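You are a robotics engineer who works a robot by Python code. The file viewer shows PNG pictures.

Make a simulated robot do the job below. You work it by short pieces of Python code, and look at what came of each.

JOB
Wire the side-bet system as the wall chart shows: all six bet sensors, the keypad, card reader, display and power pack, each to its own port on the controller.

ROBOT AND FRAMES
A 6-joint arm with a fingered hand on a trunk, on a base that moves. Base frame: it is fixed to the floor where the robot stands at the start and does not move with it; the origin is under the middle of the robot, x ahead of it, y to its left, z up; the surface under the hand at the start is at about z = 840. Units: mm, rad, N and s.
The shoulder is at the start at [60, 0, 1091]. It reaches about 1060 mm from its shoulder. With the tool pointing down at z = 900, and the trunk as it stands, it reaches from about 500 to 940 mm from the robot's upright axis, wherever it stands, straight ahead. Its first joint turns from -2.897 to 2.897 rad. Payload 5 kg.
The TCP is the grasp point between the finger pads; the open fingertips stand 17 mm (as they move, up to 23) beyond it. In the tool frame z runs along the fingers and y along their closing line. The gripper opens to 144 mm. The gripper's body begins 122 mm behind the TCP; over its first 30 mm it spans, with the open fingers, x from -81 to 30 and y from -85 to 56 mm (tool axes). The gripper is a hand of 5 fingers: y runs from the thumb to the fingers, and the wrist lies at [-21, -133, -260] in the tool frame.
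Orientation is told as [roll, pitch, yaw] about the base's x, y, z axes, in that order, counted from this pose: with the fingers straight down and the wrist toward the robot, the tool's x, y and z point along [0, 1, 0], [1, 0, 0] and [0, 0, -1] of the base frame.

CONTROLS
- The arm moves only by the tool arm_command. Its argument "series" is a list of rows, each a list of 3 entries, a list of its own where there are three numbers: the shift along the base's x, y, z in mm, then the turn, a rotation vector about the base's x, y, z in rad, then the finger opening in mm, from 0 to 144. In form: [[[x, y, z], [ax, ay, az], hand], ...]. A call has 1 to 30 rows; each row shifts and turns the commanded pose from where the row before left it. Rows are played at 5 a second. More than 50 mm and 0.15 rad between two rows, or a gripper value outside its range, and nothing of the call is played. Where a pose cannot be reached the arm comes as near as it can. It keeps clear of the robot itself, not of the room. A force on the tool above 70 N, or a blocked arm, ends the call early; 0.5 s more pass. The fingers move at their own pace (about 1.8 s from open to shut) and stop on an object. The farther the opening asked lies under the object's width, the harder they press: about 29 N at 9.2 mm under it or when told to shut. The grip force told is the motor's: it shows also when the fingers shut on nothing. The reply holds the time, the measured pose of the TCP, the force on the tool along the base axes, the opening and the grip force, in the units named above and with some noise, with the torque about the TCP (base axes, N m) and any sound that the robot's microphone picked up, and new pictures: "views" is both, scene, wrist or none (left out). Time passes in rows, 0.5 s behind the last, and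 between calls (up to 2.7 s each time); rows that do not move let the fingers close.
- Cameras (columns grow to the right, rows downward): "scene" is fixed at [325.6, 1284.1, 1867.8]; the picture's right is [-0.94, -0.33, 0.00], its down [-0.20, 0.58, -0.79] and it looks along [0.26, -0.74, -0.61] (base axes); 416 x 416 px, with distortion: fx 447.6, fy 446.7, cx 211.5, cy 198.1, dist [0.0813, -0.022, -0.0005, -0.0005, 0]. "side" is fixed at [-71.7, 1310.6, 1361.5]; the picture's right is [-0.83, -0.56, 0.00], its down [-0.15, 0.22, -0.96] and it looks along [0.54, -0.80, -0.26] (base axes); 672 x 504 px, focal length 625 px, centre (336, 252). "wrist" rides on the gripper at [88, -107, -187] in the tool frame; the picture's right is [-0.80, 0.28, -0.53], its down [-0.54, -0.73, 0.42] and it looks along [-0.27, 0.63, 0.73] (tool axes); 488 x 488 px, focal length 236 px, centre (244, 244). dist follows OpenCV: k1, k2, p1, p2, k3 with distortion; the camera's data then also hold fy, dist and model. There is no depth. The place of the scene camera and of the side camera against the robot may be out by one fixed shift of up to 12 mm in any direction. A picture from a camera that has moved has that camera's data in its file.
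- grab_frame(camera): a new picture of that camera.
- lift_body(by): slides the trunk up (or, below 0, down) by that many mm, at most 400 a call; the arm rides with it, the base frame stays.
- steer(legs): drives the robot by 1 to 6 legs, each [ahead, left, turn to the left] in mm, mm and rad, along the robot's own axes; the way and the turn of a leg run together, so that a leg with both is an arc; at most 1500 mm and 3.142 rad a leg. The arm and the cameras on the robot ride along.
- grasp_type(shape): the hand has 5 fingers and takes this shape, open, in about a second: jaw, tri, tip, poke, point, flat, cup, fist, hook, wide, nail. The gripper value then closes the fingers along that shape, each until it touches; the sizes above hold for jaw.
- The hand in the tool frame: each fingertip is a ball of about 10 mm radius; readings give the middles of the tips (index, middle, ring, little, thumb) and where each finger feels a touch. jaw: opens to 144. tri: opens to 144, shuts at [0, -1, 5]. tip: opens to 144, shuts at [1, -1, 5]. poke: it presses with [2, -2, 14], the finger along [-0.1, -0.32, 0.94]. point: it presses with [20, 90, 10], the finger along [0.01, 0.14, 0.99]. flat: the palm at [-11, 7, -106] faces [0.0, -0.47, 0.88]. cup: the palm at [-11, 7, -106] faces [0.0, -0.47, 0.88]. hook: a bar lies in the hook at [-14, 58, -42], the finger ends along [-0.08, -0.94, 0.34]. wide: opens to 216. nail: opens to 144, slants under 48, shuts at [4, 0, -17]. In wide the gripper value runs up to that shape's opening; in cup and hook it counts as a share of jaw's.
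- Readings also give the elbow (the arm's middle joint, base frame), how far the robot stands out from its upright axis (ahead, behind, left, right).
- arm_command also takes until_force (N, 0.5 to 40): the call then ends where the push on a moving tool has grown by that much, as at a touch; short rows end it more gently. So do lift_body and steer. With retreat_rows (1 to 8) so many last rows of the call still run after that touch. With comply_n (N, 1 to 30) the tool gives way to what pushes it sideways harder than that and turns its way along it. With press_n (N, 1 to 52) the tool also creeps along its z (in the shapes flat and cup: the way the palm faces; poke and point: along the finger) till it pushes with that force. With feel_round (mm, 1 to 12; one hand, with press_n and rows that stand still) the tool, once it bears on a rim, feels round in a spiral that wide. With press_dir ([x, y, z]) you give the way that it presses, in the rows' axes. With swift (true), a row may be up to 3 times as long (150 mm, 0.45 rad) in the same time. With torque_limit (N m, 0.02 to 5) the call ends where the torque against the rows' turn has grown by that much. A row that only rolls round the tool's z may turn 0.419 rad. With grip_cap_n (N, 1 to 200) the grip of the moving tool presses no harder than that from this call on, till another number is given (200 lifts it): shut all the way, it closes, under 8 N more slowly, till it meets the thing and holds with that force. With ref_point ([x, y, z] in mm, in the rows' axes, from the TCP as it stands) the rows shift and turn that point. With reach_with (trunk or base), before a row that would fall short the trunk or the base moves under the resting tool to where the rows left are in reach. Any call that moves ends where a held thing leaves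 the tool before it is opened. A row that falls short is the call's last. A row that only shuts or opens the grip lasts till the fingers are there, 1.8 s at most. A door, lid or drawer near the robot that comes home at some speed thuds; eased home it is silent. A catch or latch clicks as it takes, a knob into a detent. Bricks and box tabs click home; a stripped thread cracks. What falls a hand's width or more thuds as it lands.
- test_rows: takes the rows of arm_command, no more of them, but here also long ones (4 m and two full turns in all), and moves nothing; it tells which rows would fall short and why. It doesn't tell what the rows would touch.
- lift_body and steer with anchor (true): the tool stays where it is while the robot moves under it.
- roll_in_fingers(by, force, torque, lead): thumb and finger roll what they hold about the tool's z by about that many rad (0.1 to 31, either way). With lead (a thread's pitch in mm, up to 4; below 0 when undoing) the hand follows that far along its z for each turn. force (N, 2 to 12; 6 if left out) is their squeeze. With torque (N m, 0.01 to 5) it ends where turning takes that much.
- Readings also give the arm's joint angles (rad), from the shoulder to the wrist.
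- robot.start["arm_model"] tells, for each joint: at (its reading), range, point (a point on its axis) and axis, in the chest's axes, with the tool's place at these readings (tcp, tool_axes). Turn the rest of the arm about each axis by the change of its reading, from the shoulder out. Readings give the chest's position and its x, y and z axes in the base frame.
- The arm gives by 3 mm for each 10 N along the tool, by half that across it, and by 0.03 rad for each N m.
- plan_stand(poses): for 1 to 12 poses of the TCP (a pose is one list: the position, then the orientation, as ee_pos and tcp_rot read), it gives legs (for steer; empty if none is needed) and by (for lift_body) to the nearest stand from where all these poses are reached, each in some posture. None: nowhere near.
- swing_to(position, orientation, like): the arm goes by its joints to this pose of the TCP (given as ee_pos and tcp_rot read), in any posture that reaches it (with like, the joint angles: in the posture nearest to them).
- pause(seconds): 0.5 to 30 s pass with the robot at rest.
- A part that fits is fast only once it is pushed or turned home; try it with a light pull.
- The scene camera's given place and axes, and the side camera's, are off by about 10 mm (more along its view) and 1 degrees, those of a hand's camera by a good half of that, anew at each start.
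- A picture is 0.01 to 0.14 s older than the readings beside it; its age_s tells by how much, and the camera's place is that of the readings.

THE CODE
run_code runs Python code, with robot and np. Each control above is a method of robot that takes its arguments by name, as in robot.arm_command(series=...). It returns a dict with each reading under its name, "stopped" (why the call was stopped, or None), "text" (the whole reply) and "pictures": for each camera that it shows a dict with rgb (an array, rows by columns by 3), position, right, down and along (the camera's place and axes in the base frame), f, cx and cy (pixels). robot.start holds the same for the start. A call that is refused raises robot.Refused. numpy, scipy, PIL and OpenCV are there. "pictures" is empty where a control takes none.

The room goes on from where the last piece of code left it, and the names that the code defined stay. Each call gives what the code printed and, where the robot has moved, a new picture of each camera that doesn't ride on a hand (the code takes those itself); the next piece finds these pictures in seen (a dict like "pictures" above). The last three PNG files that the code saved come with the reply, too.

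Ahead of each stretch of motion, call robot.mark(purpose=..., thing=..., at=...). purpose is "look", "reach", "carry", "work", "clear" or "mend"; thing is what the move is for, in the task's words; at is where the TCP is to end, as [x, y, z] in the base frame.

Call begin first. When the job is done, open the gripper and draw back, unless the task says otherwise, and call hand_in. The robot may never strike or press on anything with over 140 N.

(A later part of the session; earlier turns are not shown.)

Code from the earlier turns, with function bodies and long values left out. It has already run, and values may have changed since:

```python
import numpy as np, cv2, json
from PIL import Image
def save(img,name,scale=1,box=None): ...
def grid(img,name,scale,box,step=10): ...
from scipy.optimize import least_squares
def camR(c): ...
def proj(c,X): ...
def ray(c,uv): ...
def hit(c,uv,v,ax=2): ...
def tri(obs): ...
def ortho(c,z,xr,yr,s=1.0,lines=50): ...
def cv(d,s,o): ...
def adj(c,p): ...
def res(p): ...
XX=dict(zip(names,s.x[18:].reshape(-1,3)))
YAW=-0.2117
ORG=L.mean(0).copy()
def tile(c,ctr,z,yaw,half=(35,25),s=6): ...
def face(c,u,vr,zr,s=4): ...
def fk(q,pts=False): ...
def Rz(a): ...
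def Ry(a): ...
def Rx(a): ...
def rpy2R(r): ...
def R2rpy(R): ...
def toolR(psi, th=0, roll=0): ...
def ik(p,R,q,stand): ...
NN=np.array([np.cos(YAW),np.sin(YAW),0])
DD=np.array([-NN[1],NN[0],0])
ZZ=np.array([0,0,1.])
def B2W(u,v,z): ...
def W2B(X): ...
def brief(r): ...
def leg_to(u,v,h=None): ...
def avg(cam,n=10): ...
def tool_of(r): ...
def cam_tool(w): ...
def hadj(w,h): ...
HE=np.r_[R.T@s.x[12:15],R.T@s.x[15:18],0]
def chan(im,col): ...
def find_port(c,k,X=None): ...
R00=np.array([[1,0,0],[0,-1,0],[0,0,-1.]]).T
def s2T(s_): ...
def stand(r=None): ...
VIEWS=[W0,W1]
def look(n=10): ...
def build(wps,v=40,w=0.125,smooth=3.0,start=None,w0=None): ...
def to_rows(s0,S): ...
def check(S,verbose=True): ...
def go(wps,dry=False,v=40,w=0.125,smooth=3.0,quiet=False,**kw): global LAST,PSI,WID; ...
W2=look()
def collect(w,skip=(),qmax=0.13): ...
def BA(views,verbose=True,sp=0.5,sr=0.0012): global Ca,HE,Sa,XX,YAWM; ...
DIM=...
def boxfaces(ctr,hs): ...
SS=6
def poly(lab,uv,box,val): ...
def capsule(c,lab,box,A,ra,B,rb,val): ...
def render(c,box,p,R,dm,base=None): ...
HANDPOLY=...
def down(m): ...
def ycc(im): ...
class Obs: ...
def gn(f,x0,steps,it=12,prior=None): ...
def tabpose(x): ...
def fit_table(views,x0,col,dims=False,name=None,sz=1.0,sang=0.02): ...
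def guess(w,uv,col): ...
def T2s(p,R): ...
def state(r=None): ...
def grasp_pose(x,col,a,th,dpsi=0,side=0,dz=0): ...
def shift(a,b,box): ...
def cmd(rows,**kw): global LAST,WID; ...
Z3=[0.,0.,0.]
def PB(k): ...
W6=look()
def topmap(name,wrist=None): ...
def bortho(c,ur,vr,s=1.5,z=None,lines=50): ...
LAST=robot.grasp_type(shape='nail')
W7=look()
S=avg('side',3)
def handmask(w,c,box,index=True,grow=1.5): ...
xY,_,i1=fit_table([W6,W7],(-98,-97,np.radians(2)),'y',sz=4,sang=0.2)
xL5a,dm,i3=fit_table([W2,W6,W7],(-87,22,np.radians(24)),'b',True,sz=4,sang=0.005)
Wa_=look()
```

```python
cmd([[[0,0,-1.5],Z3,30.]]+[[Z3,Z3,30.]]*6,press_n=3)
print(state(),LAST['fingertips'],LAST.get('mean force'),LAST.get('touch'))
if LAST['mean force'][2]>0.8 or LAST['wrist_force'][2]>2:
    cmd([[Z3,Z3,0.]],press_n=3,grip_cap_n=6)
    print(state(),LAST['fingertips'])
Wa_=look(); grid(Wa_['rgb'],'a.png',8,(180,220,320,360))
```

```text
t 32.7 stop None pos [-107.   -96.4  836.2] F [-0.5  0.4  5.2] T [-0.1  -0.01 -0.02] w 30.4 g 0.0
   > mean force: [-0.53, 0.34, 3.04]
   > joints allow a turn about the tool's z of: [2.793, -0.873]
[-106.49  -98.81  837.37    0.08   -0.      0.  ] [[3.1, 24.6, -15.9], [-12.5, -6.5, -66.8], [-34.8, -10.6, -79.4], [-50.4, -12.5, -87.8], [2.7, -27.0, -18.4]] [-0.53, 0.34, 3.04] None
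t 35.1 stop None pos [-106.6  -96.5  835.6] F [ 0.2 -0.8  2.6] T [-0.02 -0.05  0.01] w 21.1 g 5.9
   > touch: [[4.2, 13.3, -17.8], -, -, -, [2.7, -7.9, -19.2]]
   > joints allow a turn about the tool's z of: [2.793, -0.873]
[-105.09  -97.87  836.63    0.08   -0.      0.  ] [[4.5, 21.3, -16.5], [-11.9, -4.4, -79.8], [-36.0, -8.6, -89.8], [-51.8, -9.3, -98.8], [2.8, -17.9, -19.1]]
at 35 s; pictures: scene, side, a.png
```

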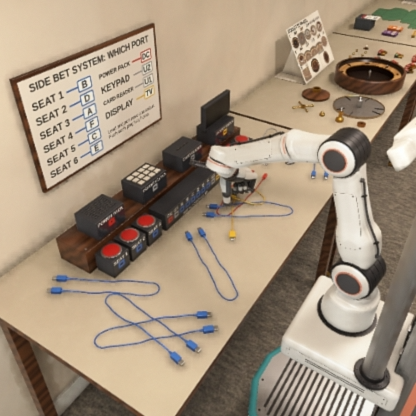

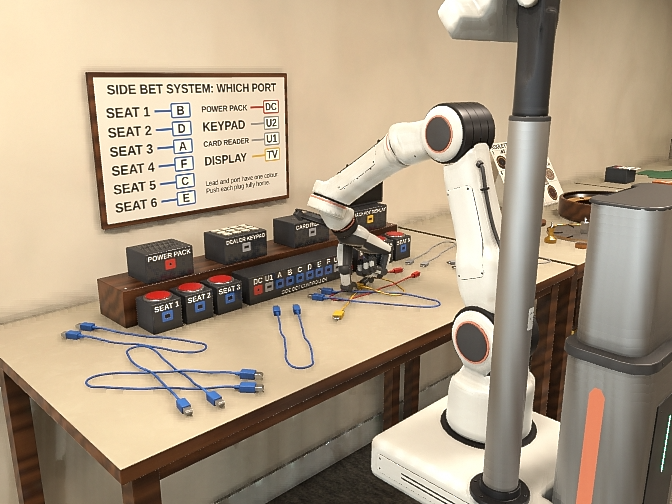

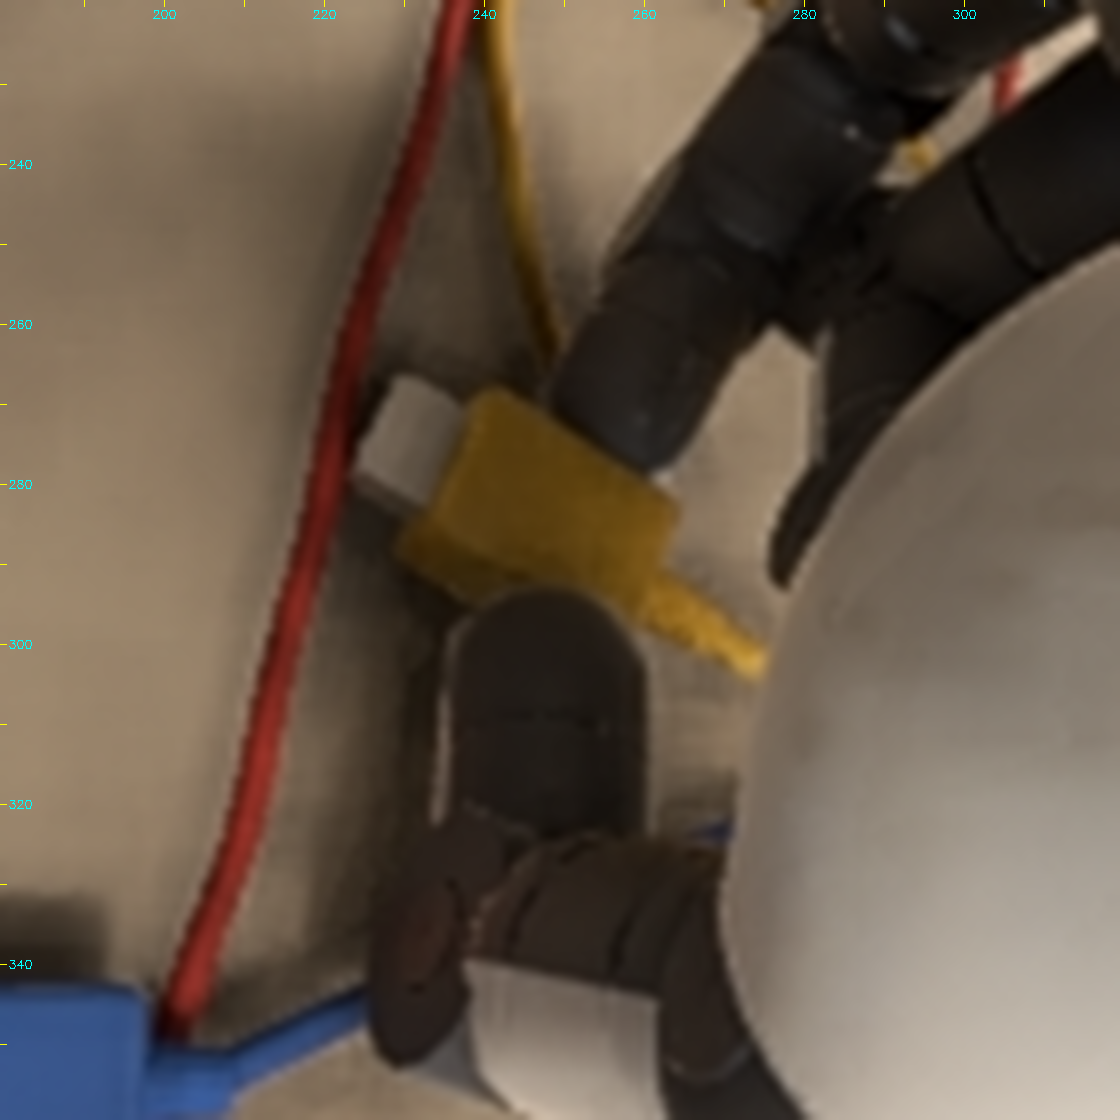

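```python
def fit_hand(w,col,x0=None,name=None,pri=None,band0=8):
    """plug pose in tool frame: centre xyz, yaw (about up), pitch (nose down +), roll"""
    dm=DIM[col]; tp,tR=cam_tool(w); ft=np.array(w['r']['fingertips'],float); mid=(ft[0]+ft[4])/2+[0,0.4,0]
    dl=ft[0]-ft[4]; yw=np.arctan2(dl[0],dl[1]); rl=np.arctan2(dl[2],dl[1])
    def pose(x): return tp+tR@x[:3],tR@R00.T@Rz(x[3])@Ry(x[4])@Rx(x[5])
    x=np.r_[mid+[6,0,2],yw,0,rl] if x0 is None else np.array(x0,float)
    def resid(x,o):
        Rl=R00.T@Rz(x[3])@Ry(x[4])@Rx(x[5]); m=Rl.T@(mid-x[:3])
        return np.r_[o.res(*pose(x),dm),m[1]/0.12]
    p0=x.copy(); p0[3]=yw;p0[5]=rl
    sd0=np.array([20,20,20,.03,.06,.03]) if pri is None else np.array(pri)
    for band in(band0,4,3):
        o=Obs(w,*pose(x),dm,inhand=True,band=band)
        x,c,sd=gn(lambda y:resid(y,o),x,[.4,.4,.4,.025,.025,.04],prior=(p0,sd0))
    Rl=R00.T@Rz(x[3])@Ry(x[4])@Rx(x[5]); nose=x[:3]+Rl[:,0]*(dm[0]/2+dm[3])
    print('inhand',x[:3],'ypr',np.degrees(x[3:]),'nose',nose,'cost',round(c,2),'tips yaw/roll',np.degrees([yw,rl]),'idx',Rl.T@(ft[0]-x[:3]),'thb',Rl.T@(ft[4]-x[:3]))
    im=o.show(*pose(x),dm)
    if name: Image.fromarray(im).save(name)
    return x,nose,Rl,im
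h0=fit_hand(Wa_,'y')
robot.mark(purpose='carry',thing='yellow lead plug to the display port',at=[float(x) for x in B2W(50,-333.6,945)])
s_=state()
go([(s_[0],s_[1],s_[2]+22,s_[3],0,0,0,8),(-105,-170,900,0.04,0.06,0,0,30),(-70,-290,940,0,0.12,0,0,30)],smooth=2.5)
print(LAST['fingertips'],state())
W8=look(); h1=fit_hand(W8,'y',h0[0]); Image.fromarray(np.hstack([h0[3],h1[3]])).save('a.png'); save(W8['rgb'],'b.png',2)
```

```text
inhand [  6.68   2.39 -13.61] ypr [-4.19  7.14  0.53] nose [ 28.25   3.97 -10.9 ] cost 0.73 tips yaw/roll [2.48 3.79] idx [ -1.15 -18.99   2.95] thb [-5.99 19.99  4.6 ]
rows 13 ikerr 0.0 margins [2.4  1.62 0.67 1.78 1.61 1.58] min|j6| 1.18 maxstep 0.07 end [ 0.47  0.31  0.    1.5  -0.95  1.18  1.08]
t 38.6 stop None pos [ -70.8 -288.8  937.2] F [-1.  -0.1  0. ] T [-0.03  0.    0.  ] w 20.8 g 6.0
   > touch: [[3.9, 12.6, -16.5], -, -, -, [2.4, -8.4, -17.6]]
   > joints allow a turn about the tool's z of: [1.222, -0.873]
[[4.5, 21.3, -16.5], [-12.1, -2.9, -82.7], [-36.2, -5.7, -92.4], [-52.9, -7.8, -99.8], [2.8, -17.9, -19.1]] [ -71.09 -290.05  938.44    0.      0.13   -0.  ]
inhand [  7.08   1.96 -13.66] ypr [-2.45  4.25  7.97] nose [ 28.8    2.88 -12.04] cost 0.83 tips yaw/roll [2.48 3.79] idx [ -1.96 -18.87   5.37] thb [-5.51 20.17  2.27]
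at 39 s; pictures: scene, side, a.png, b.png
```

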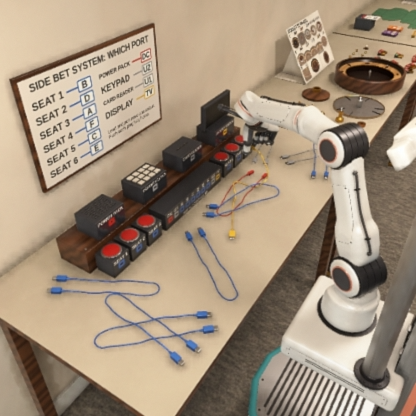

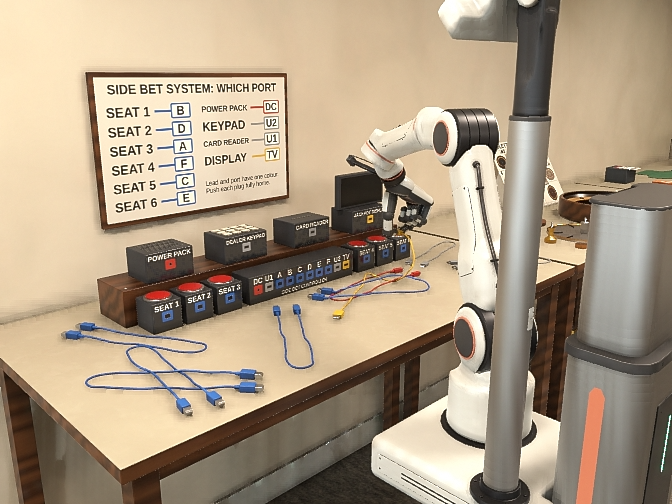

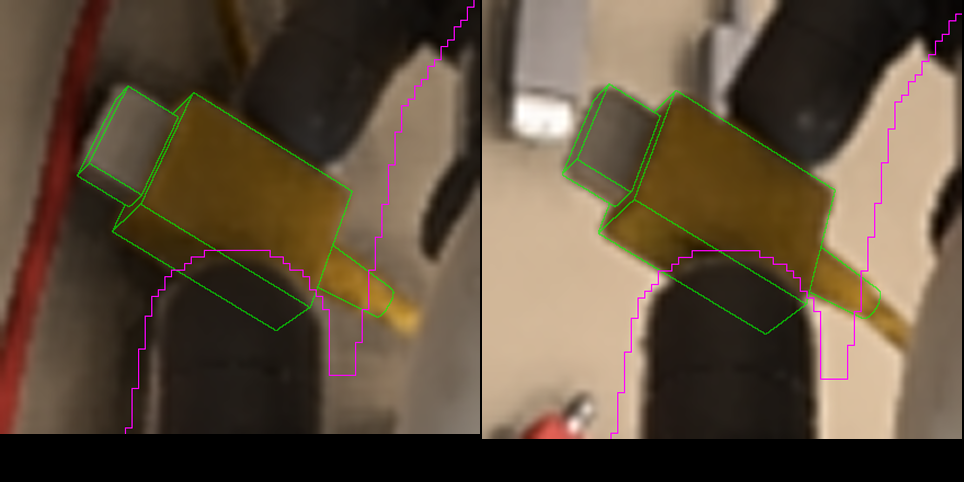

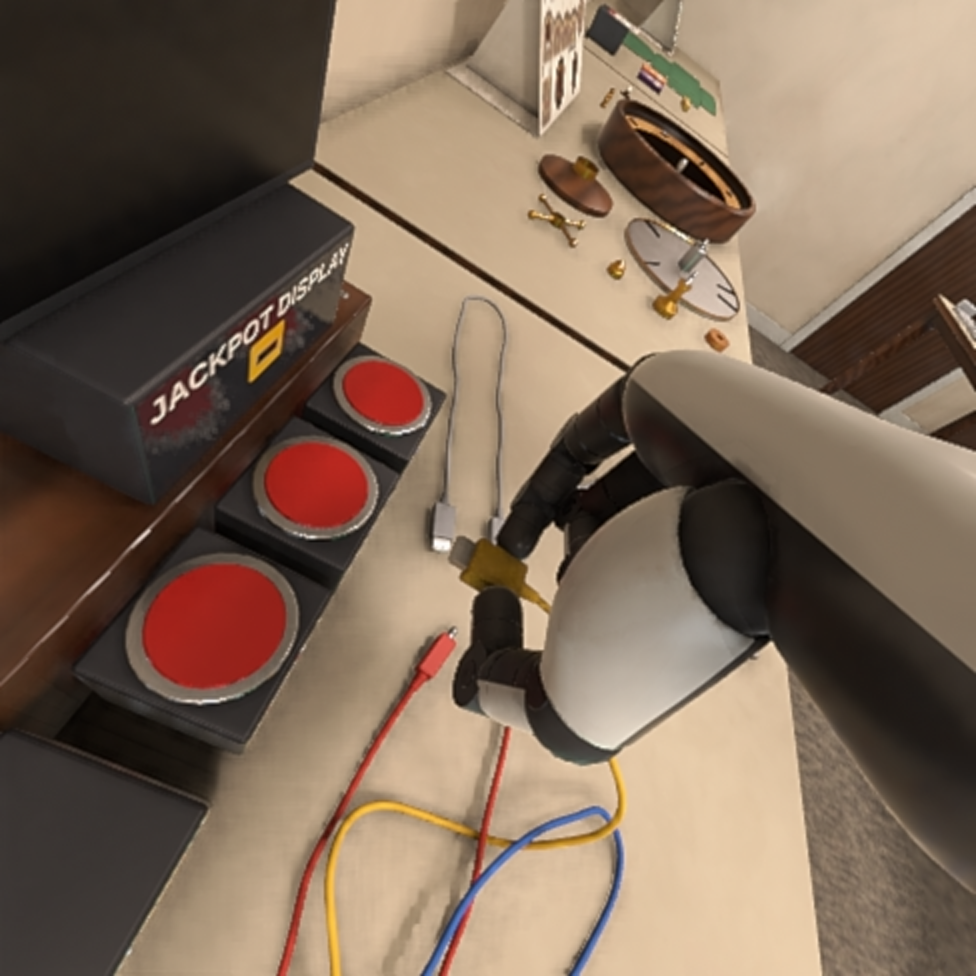

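```python
print(collect(W8)); BA(VIEWS[:8]+[W8],sp=0.6,sr=0.002,verbose=False); print(PB('DP'),HE)
def Rl_of(ypr): return R00.T@Rz(ypr[0])@Ry(ypr[1])@Rx(ypr[2])
def port_state(k,nose,Rl,d,off=(0,0),dyaw=0,dpitch=0):
    """tool state that puts the plug's nose d mm inside port k"""
    R=Rz(YAW+dyaw)@Ry(dpitch)@Rl.T; X=XX[k]+d*NN+off[0]*DD+off[1]*ZZ
    return T2s(X-R@nose,R)
Rl=Rl_of(np.radians([-3,5,4])); nose=np.array([28.6,3.2,-11.6])
t=port_state('DP',nose,Rl,-12); print(t)
go([(*(t+[-35,0,2,0,0,0]),0,30),(*t,0,12)],smooth=2.5,grip_cap_n=12)
print(LAST['fingertips'],state())
W9=look(); h2=fit_hand(W9,'y',h1[0],'a.png'); save(W9['rgb'],'b.png',2)
S=avg('side',3); grid(S['rgb'],'c.png',10,(300,130,430,245),5)
```

```text
{'DP': array([133.04, 174.99])}
[  72.39 -333.59  960.43] [-1.41  0.5  -1.15  0.    0.01 -0.    0.  ]
[  32.79 -332.88  946.29    0.05    0.08   -0.07]
rows 9 ikerr 0.0 margins [2.4  1.41 0.97 1.83 1.53 1.92] min|j6| 1.17 maxstep 0.11 end [ 0.43  0.65  0.    1.   -1.03  1.33  0.92]
t 40.8 stop None pos [  32.8 -332.5  945.6] F [0.  0.3 0.1] T [0.02 0.04 0.  ] w 18.5 g 12.1
   > touch: [[3.9, 12.9, -16.7], -, -, -, [1.2, -8.4, -18.2]]
   > joints allow a turn about the tool's z of: [0.349, -1.92]
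[[3.1, 19.9, -17.4], [-12.1, -2.9, -82.7], [-36.2, -5.7, -92.4], [-52.9, -7.8, -99.8], [2.7, -16.5, -18.9]] [  33.63 -333.77  946.74    0.05    0.08   -0.08]
inhand [  8.42   1.15 -13.78] ypr [-1.22  1.69 14.31] nose [ 30.2    1.62 -13.13] cost 1.36 tips yaw/roll [0.63 2.36] idx [ -5.02 -17.41   8.03] thb [-6.24 18.2   0.45]
at 41 s; pictures: scene, side, a.png, b.png, c.png
```

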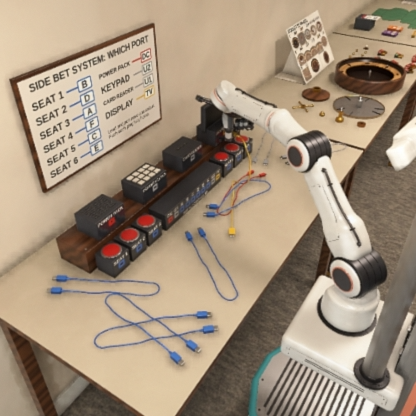

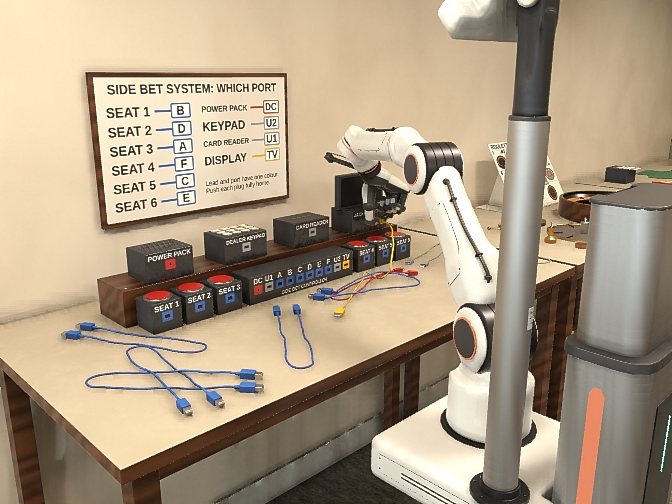

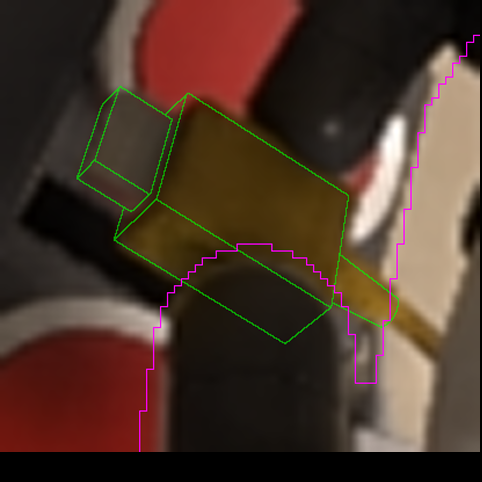

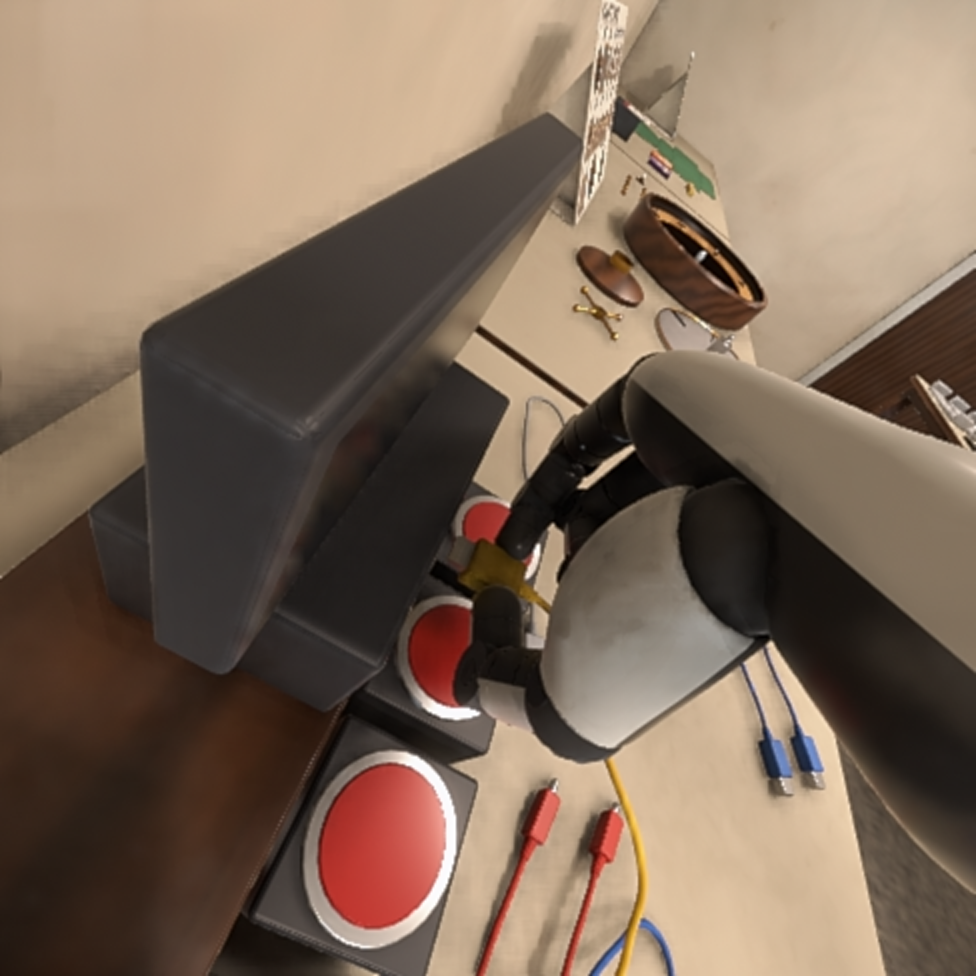

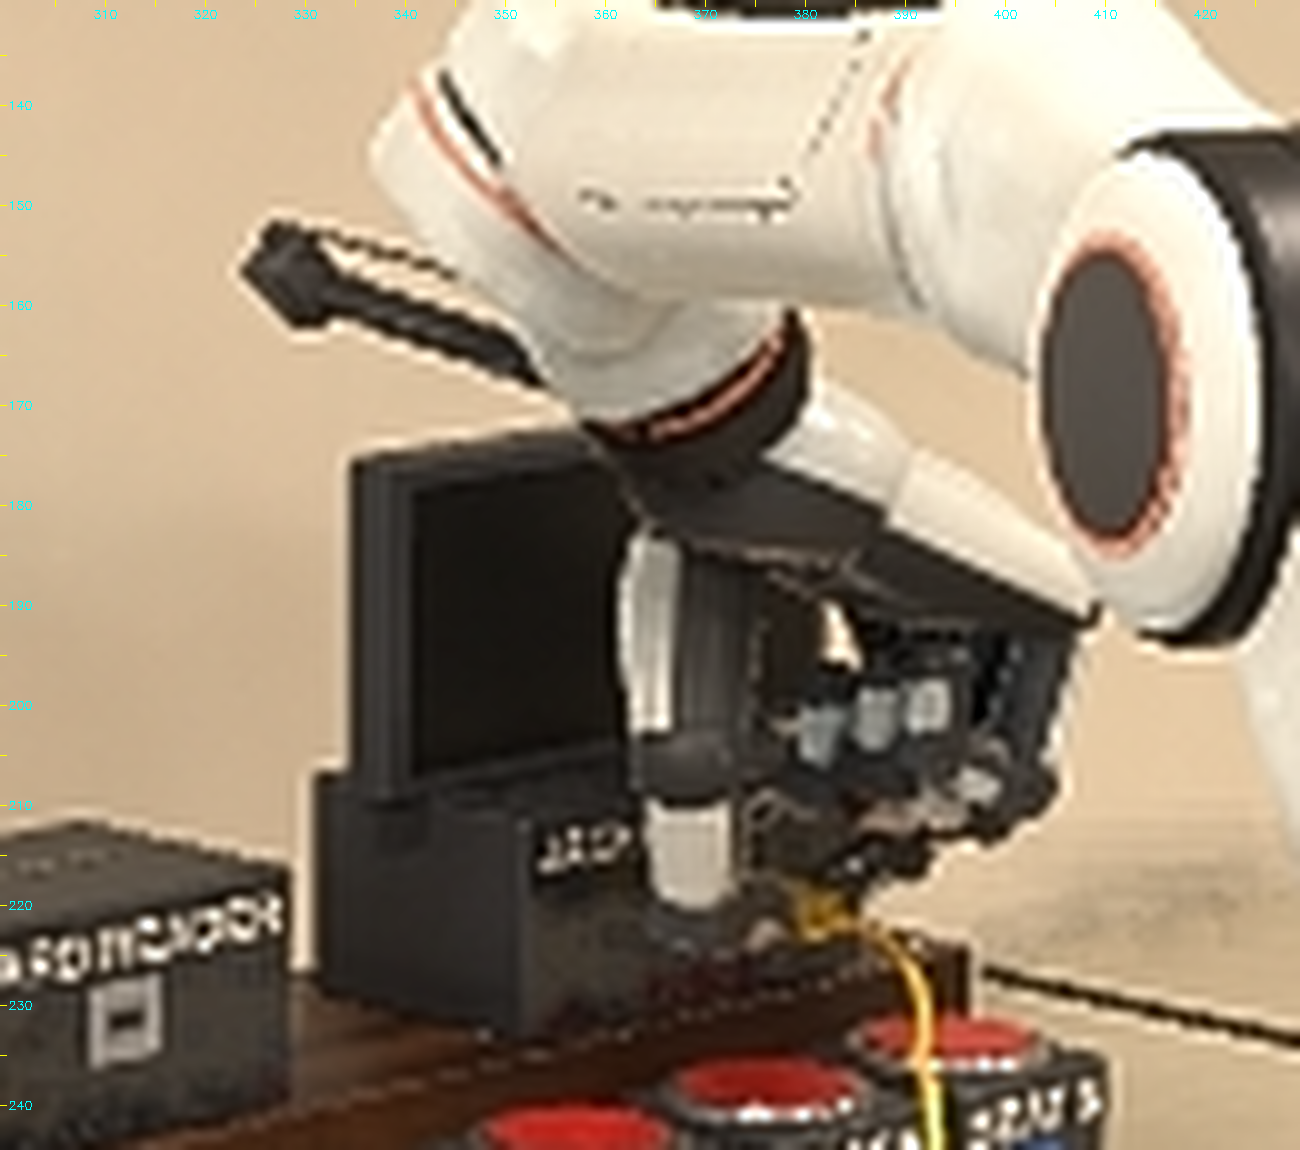

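```python
def crop(w,box=(215,255,285,310),sc=10,gam=0.6,x=None,col=None):
    im=(255*(w['rgb']/255.)**gam).astype(np.uint8); x0,y0,x1,y1=box
    im=cv2.resize(im[y0:y1,x0:x1],None,fx=sc,fy=sc,interpolation=cv2.INTER_CUBIC).copy()
    if x is not None:
        tp,tR=cam_tool(w); c=hadj(w,HE); p,R=tp+tR@x[:3],tR@Rl_of(x[3:]); dm=DIM[col]
        for ctr,hs in((np.zeros(3),dm[:3]/2),(np.array([dm[0]/2+dm[3]/2,0,0]),dm[3:6]/2)):
            for P_,n in boxfaces(ctr,hs):
                if (R.T@(c['position']-p)-P_[0])@n>0:
                    for q in (proj(c,p+P_@R.T)-[x0,y0]+.5)*sc: cv2.circle(im,tuple(np.round(q).astype(int)),2,(0,255,0),-1)
    for t in range(x0//5*5+5,x1,5): cv2.line(im,(int((t-x0+.5)*sc),0),(int((t-x0+.5)*sc),6),(255,255,0),1); cv2.putText(im,str(t),(int((t-x0+.5)*sc)-12,18),0,0.35,(0,255,255),1)
    for t in range(y0//5*5+5,y1,5): cv2.line(im,(0,int((t-y0+.5)*sc)),(6,int((t-y0+.5)*sc)),(255,255,0),1); cv2.putText(im,str(t),(8,int((t-y0+.5)*sc)+4),0,0.35,(0,255,255),1)
    return im
xh=np.r_[h1[0][:3],np.radians([-3,5,4])]
Image.fromarray(np.vstack([np.hstack([crop(Wa_,x=xh,col='y'),crop(W8,x=xh,col='y')]),np.hstack([crop(W9,x=xh,col='y'),crop(W9)])])).save('a.png')
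```

```text
at 41 s; pictures: a.png
```

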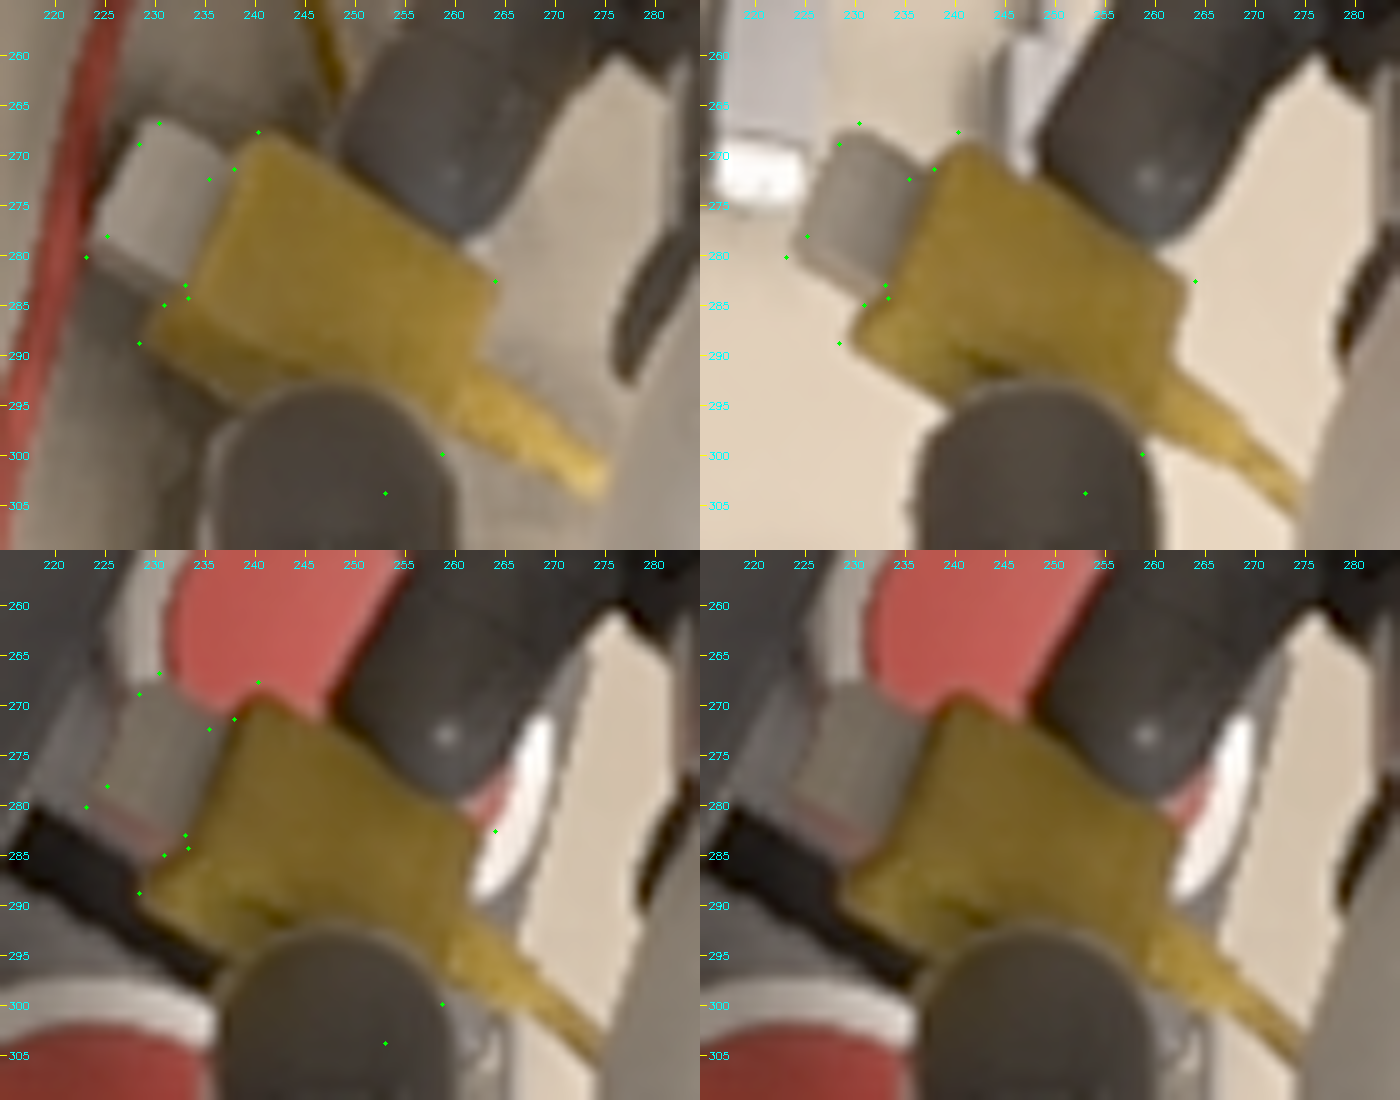

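```python
def vec(u=0,v=0,z=0): return [float(x) for x in u*NN+v*DD+z*ZZ]
def both():
    a=state(); b=state(LAST); b[3]+=2*np.pi*np.round((a[3]-b[3])/(2*np.pi)); return (a+b)/2
def nose_at(nose,k):
    p,R=s2T(both()); return W2B(p+R@nose)-PB(k)
robot.mark(purpose='work',thing='push yellow plug into the display port',at=[float(x) for x in B2W(53,-333,946)])
print(nose_at(nose,'DP'))
cmd([[vec(4),Z3,0.]]*2+[[vec(2),Z3,0.]]*7,until_force=5)
print(nose_at(nose,'DP'),LAST['fingertips'])
W10=look(); Image.fromarray(np.hstack([crop(W9),crop(W10)])).save('a.png'); save(W10['rgb'],'b.png',2)
```

```text
[-11.54  -0.37  -0.22]
t 42.8 stop stopped in row 8: the force on the tool changed by as much as was asked; the commanded pose now lies on the row's line, as far along as the tool got pos [  47.2 -333.1  947.9] F [-2.8 -0.3  0. ] T [-0.01 -0.05  0.01] w 18.6 g 12.3
   > touch: [[3.6, 11.8, -16.5], -, -, -, [1.2, -7.8, -16.2]]
   > joints allow a turn about the tool's z of: [0.349, -1.92]
   > stopped in row 8: the force on the tool changed by as much as was asked; the commanded pose now lies on the row's line, as far along as the tool got
[ 2.7  -1.18  1.48] [[3.1, 19.9, -17.4], [-12.1, -2.9, -82.7], [-36.2, -5.7, -92.4], [-52.9, -7.8, -99.8], [2.1, -17.5, -18.0]]
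at 43 s; pictures: scene, side, a.png, b.png
```

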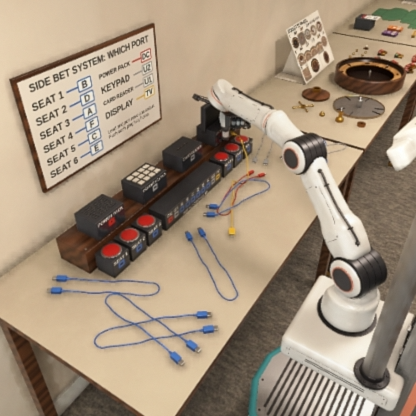

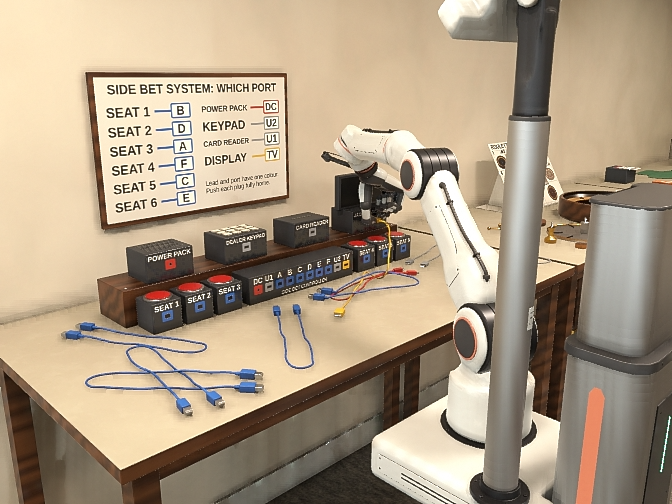

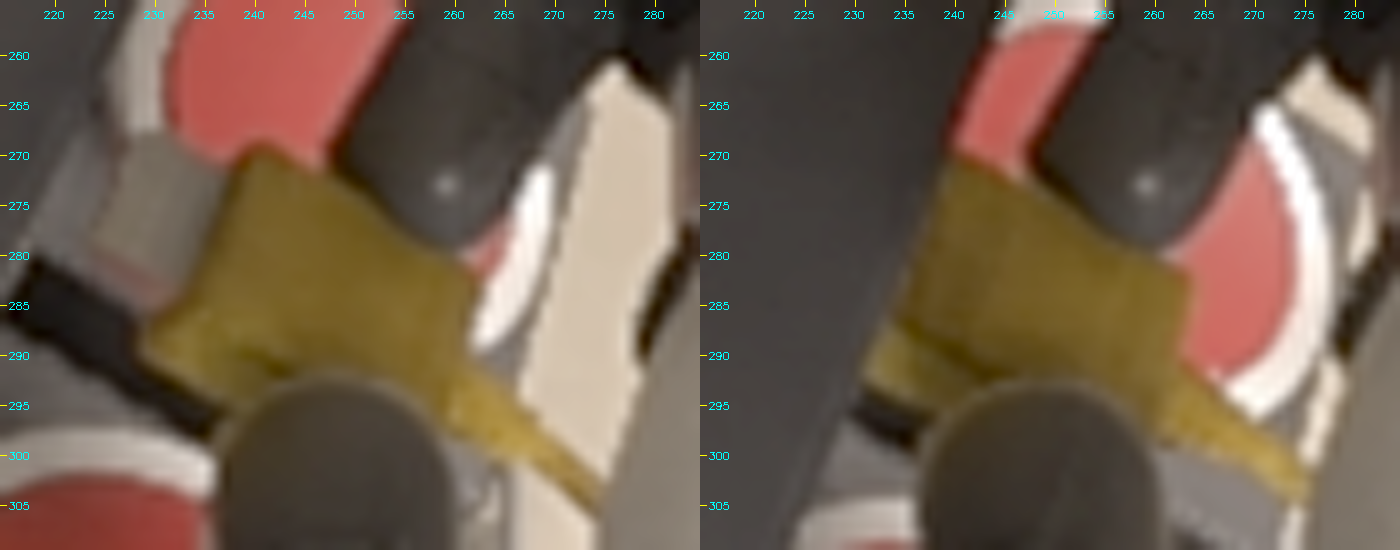

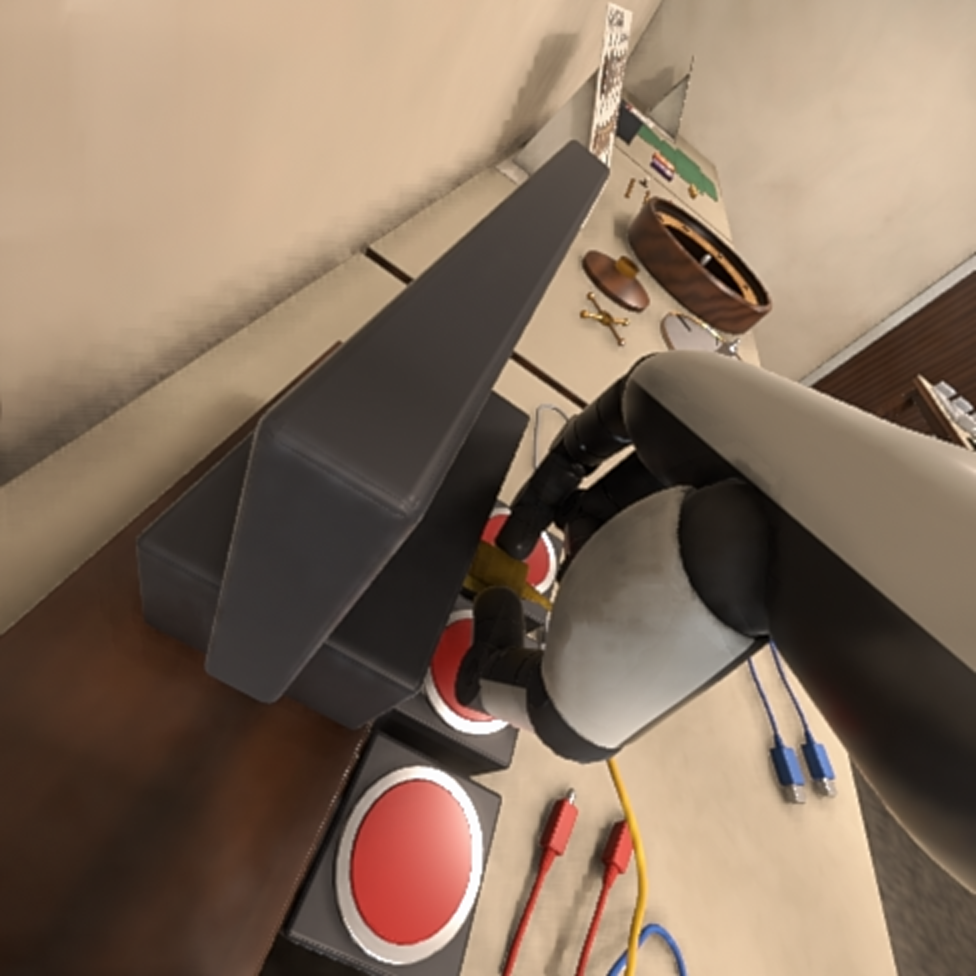

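```python
from scipy.ndimage import map_coordinates
def edge_pts(dm,cl):
    """model edge samples visible from cl (camera in plug frame): point, tangent, weight"""
    out=[]; bodyh=dm[:3]/2; nc=np.array([dm[0]/2+dm[3]/2,0,0]); nh=dm[3:6]/2
    def blocked(P_,ctr,hs):
        d=cl-P_; t0=(ctr-hs*0.98-P_)/d; t1=(ctr+hs*0.98-P_)/d
        a=np.minimum(t0,t1).max(); b=np.maximum(t0,t1).min(); return b>max(a,1e-4)
    for ctr,hs,oc,oh,isn in((np.zeros(3),bodyh,nc,nh,0),(nc,nh,np.zeros(3),bodyh,1)):
        for ax in range(3):
            o=[a for a in range(3) if a!=ax]
            for s0 in(-1,1):
                for s1 in(-1,1):
                    m=ctr.copy(); m[o[0]]+=s0*hs[o[0]]; m[o[1]]+=s1*hs[o[1]]
                    if isn and ax!=0 and s0<0: continue
                    v0=(cl-m)[o[0]]*s0>0; v1=(cl-m)[o[1]]*s1>0
                    if not(v0 or v1): continue
                    Ln=hs[ax]-1.3
                    if Ln<=0.5: continue
                    for t in np.linspace(-Ln,Ln,max(2,int(2*Ln/1.2))):
                        P_=m.copy(); P_[ax]+=t
                        if blocked(P_,oc,oh): continue
                        Q=P_.copy(); Q[o[0]]-=s0*.25; Q[o[1]]-=s1*.25
                        out.append((Q,np.eye(3)[ax],0.5 if (v0 and v1) else 1.))
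    side=np.cross([1,0,0],cl); side/=np.linalg.norm(side)
    for t in np.linspace(2,9,6):
        for sg in(-1,1):
            P_=np.array([-dm[0]/2-t,0,0])+sg*side*(3.3-0.12*t)
            if not blocked(P_,np.zeros(3),bodyh): out.append((P_,np.array([1.,0,0])+sg*side*0.12,0.8))
    return np.array([o[0] for o in out]),np.array([o[1] for o in out]),np.array([o[2] for o in out])
def prep(w):
    if 'G' not in w or w.get('HEu') is not HE:
        im=cv2.cvtColor(((w['rgb']/255.)**0.7).astype(np.float32),cv2.COLOR_RGB2YCrCb)*255*np.array([1,1.6,1.6],np.float32); w['G']=im; w['HEu']=HE
        w['c']=hadj(w,HE) if 'r' in w else w
        w['hm']={}
    return w['c']
def occl(w,c,uv,index):
    if 'r' not in w: return np.zeros(len(uv),bool)
    if index not in w['hm']: w['hm'][index]=down(handmask(w,c,np.array([0,0,488,488]),index,1.5))>0.2
    q=np.clip(np.round(uv).astype(int),0,487); return w['hm'][index][q[:,1],q[:,0]]
def behind_boxes(c,X):
    a=W2B(c['position']); out=np.zeros(len(X),bool); B=(X-ORG)@np.array([NN,DD,ZZ]).T
    for u0,zt in BOXES:
        t=(u0-0.8-B[:,0])/(a[0]-B[:,0]+1e-9); z=B[:,2]+t*(a[2]-B[:,2])
        out|=((t>0)&(t<1)&(z<zt+2)&(B[:,2]<zt)&(a[0]>u0))|((B[:,0]>u0-1)&(B[:,2]<zt)&(B[:,0]<u0+20)&(np.abs(B[:,1])<440))
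    return out
def rapid(views,pose,x0,sd0,dm,inhand=False,extra=None,rng=(4,2.5,1.5,1.2),pri=None):
    x=np.array(x0,float); pri=x.copy() if pri is None else pri
    for Rg in rng:
        data=[]
        for w in views:
            c=prep(w); p,R=pose(x,w); Pm,Tm,wt=edge_pts(dm,R.T@(c['position']-p)); X=p+Pm@R.T
            uv=proj(c,X); tg=proj(c,X+Tm@R.T*.1)-uv; tg/=np.linalg.norm(tg,axis=1)[:,None]; nr=np.stack([-tg[:,1],tg[:,0]],1)
            H,Wd=w['rgb'].shape[:2]
            ok=~occl(w,c,uv,not inhand)&~behind_boxes(c,X)&(uv>3).all(1)&(uv[:,0]<Wd-4)&(uv[:,1]<H-4)
            ts=np.arange(-Rg-.75,Rg+.76,.25); prof=0
            for dt in(-.8,0,.8):
                Q=uv[:,None]+ts[None,:,None]*nr[:,None]+dt*tg[:,None]
                prof=prof+np.stack([map_coordinates(w['G'][...,k],[Q[...,1],Q[...,0]],order=1,mode='nearest') for k in range(3)],-1)/3
            g=np.linalg.norm(prof[:,6:]-prof[:,:-6],axis=-1); tt=ts[3:-3]; sc=g*np.exp(-.5*(tt/(Rg*.9))**2)
            lm=np.zeros_like(g,bool); lm[:,1:-1]=(g[:,1:-1]>=g[:,2:])&(g[:,1:-1]>=g[:,:-2]); sc=sc*lm
            i=sc.argmax(1); ar=np.arange(len(i)); gs=g[ar,i]; ok&=(sc[ar,i]>0)&(gs>4); i=np.clip(i,1,len(tt)-2)
            den=g[ar,i-1]-2*g[ar,i]+g[ar,i+1]; off=tt[i]+.25*np.clip(.5*(g[ar,i-1]-g[ar,i+1])/np.where(np.abs(den)<1e-6,-1,den),-1,1)
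            data.append((w,c,Pm[ok],(uv+off[:,None]*nr)[ok],nr[ok],(wt*np.minimum(1,gs/18))[ok]))
        def f(y):
            r=[]
            for w,c,Pm,q,nr,wt in data:
                p,R=pose(y,w); e=((proj(c,p+Pm@R.T)-q)*nr).sum(1)/0.45; r.append(np.sign(e)*np.sqrt(np.log1p(e*e))*wt*.8)
            r.append((y-pri)/sd0)
            if extra: r.append(extra(y))
            return np.concatenate(r)
        so=least_squares(f,x,x_scale=np.array([1,1,1,.05,.05,.05])); x=so.x
    ims=[]
    for w,c,Pm,q,nr,wt in data:
        p,R=pose(x,w); m=proj(c,p+R@[3,0,0]); d=np.linalg.norm(p-c['position']); hw=int(np.clip(30*c['f']/d,10,48)); H,Wd=w['rgb'].shape[:2]
        x0_,y0_=int(np.clip(m[0]-hw,0,Wd-2*hw)),int(np.clip(m[1]-hw,0,H-2*hw)); sc=500/(2*hw)
        im=cv2.resize((255*(w['rgb'][y0_:y0_+2*hw,x0_:x0_+2*hw]/255.)**.7).astype(np.uint8),(500,500),interpolation=cv2.INTER_CUBIC).copy()
        for a in (proj(c,p+Pm@R.T)-[x0_,y0_]+.5)*sc: cv2.circle(im,tuple(np.round(a).astype(int)),1,(0,255,0),-1)
        ims.append(im)
    sd=np.sqrt(np.diag(np.linalg.inv(so.jac.T@so.jac)))
    return x,sd,np.hstack(ims),float(np.mean(so.fun**2)),sum(len(d[2]) for d in data)
def hand_fit(views,col,x0,sd0=(20,20,20,.07,.15,.04),rng=(4,2.5,1.5,1.2)):
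    dm=DIM[col]; ft=np.array(views[-1]['r']['fingertips'],float); mid=(ft[0]+ft[4])/2+[0,0.4,0]; dl=ft[0]-ft[4]
    def pose(x,w): tp,tR=cam_tool(w); return tp+tR@x[:3],tR@Rl_of(x[3:])
    pri=np.array(x0,float); pri[3]=np.arctan2(dl[0],dl[1])*.5; pri[5]=np.arctan2(dl[2],dl[1])
    x,sd,im,c,n=rapid(views,pose,x0,np.array(sd0),dm,True,lambda y:[(Rl_of(y[3:]).T@(mid-y[:3]))[1]/0.4],rng,pri)
    Rl=Rl_of(x[3:]); nose=x[:3]+Rl[:,0]*(dm[0]/2+dm[3])
    print('inhand',x[:3],'ypr',np.degrees(x[3:]).round(1),'sd',np.degrees(sd[3:]).round(1),'nose',nose,'c',round(c,2),n,'idx',Rl.T@(ft[0]-x[:3]),'thb',Rl.T@(ft[4]-x[:3]))
    return x,nose,Rl,im
def face(c,u,vr,zr,s=6):
    v=np.arange(vr[1],vr[0],-1/s); z=np.arange(zr[1],zr[0],-1/s); V,Z=np.meshgrid(v,z)
    Pn=ORG+u*NN+V[...,None]*DD+Z[...,None]*ZZ
    uv=proj(c,Pn).astype(np.float32); im=cv2.remap((255*(c['rgb']/255.)**.6).astype(np.uint8),uv[...,0],uv[...,1],cv2.INTER_CUBIC).copy()
    for t in range(int(zr[0])//10*10+10,int(zr[1]),10): cv2.line(im,(0,int((zr[1]-t)*s)),(10,int((zr[1]-t)*s)),(255,255,0),1); cv2.putText(im,str(t),(12,int((zr[1]-t)*s)+4),0,0.4,(0,255,255),1)
    for t in range(int(vr[0])//10*10+10,int(vr[1]),10): cv2.line(im,(int((vr[1]-t)*s),0),(int((vr[1]-t)*s),8),(255,255,0),1); cv2.putText(im,str(t),(int((vr[1]-t)*s)-16,20),0,0.35,(0,255,255),1)
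    return im
BOXES=[(-7.7,908),(72.2,992)]
Image.fromarray(np.vstack([face(hadj(W8,HE),72.3,(-440,-230),(905,1005)),face(hadj(W7,HE),72.2,(-200,10),(905,1005))])).save('b.png')
ims=[hand_fit([w],'y',xh)[3] for w in (Wa_,W8,W9,W10)]
Image.fromarray(np.vstack([np.hstack(ims[:2]),np.hstack(ims[2:])])).save('a.png')
```

```text
inhand [  7.95   2.17 -15.31] ypr [-6.2  7.6  5. ] sd [1.  1.6 1.9] nose [ 29.44   4.49 -12.44] c 0.25 90 idx [ -1.52 -19.22   2.69] thb [-7.72 19.57  1.09]
inhand [  7.32   1.66 -14.33] ypr [-2.7  5.7  3.3] sd [1.  1.6 1.6] nose [ 28.99   2.69 -12.15] c 0.24 101 idx [ -2.1  -19.6    3.11] thb [-5.89 19.54  3.08]
inhand [  7.27   2.18 -13.2 ] ypr [-4.3  6.5  2.2] sd [1.  1.7 1.9] nose [ 28.87   3.82 -10.71] c 0.18 98 idx [ -3.28 -17.82   4.54] thb [-6.59 18.46  4.28]
inhand [  6.21   1.47 -13.54] ypr [0.4 6.1 0.5] sd [1.9 3.3 2.1] nose [ 27.88   1.33 -11.21] c 0.23 46 idx [ -3.62 -18.38   3.66] thb [-4.44 19.03  3.83]
at 43 s; pictures: b.png, a.png
```

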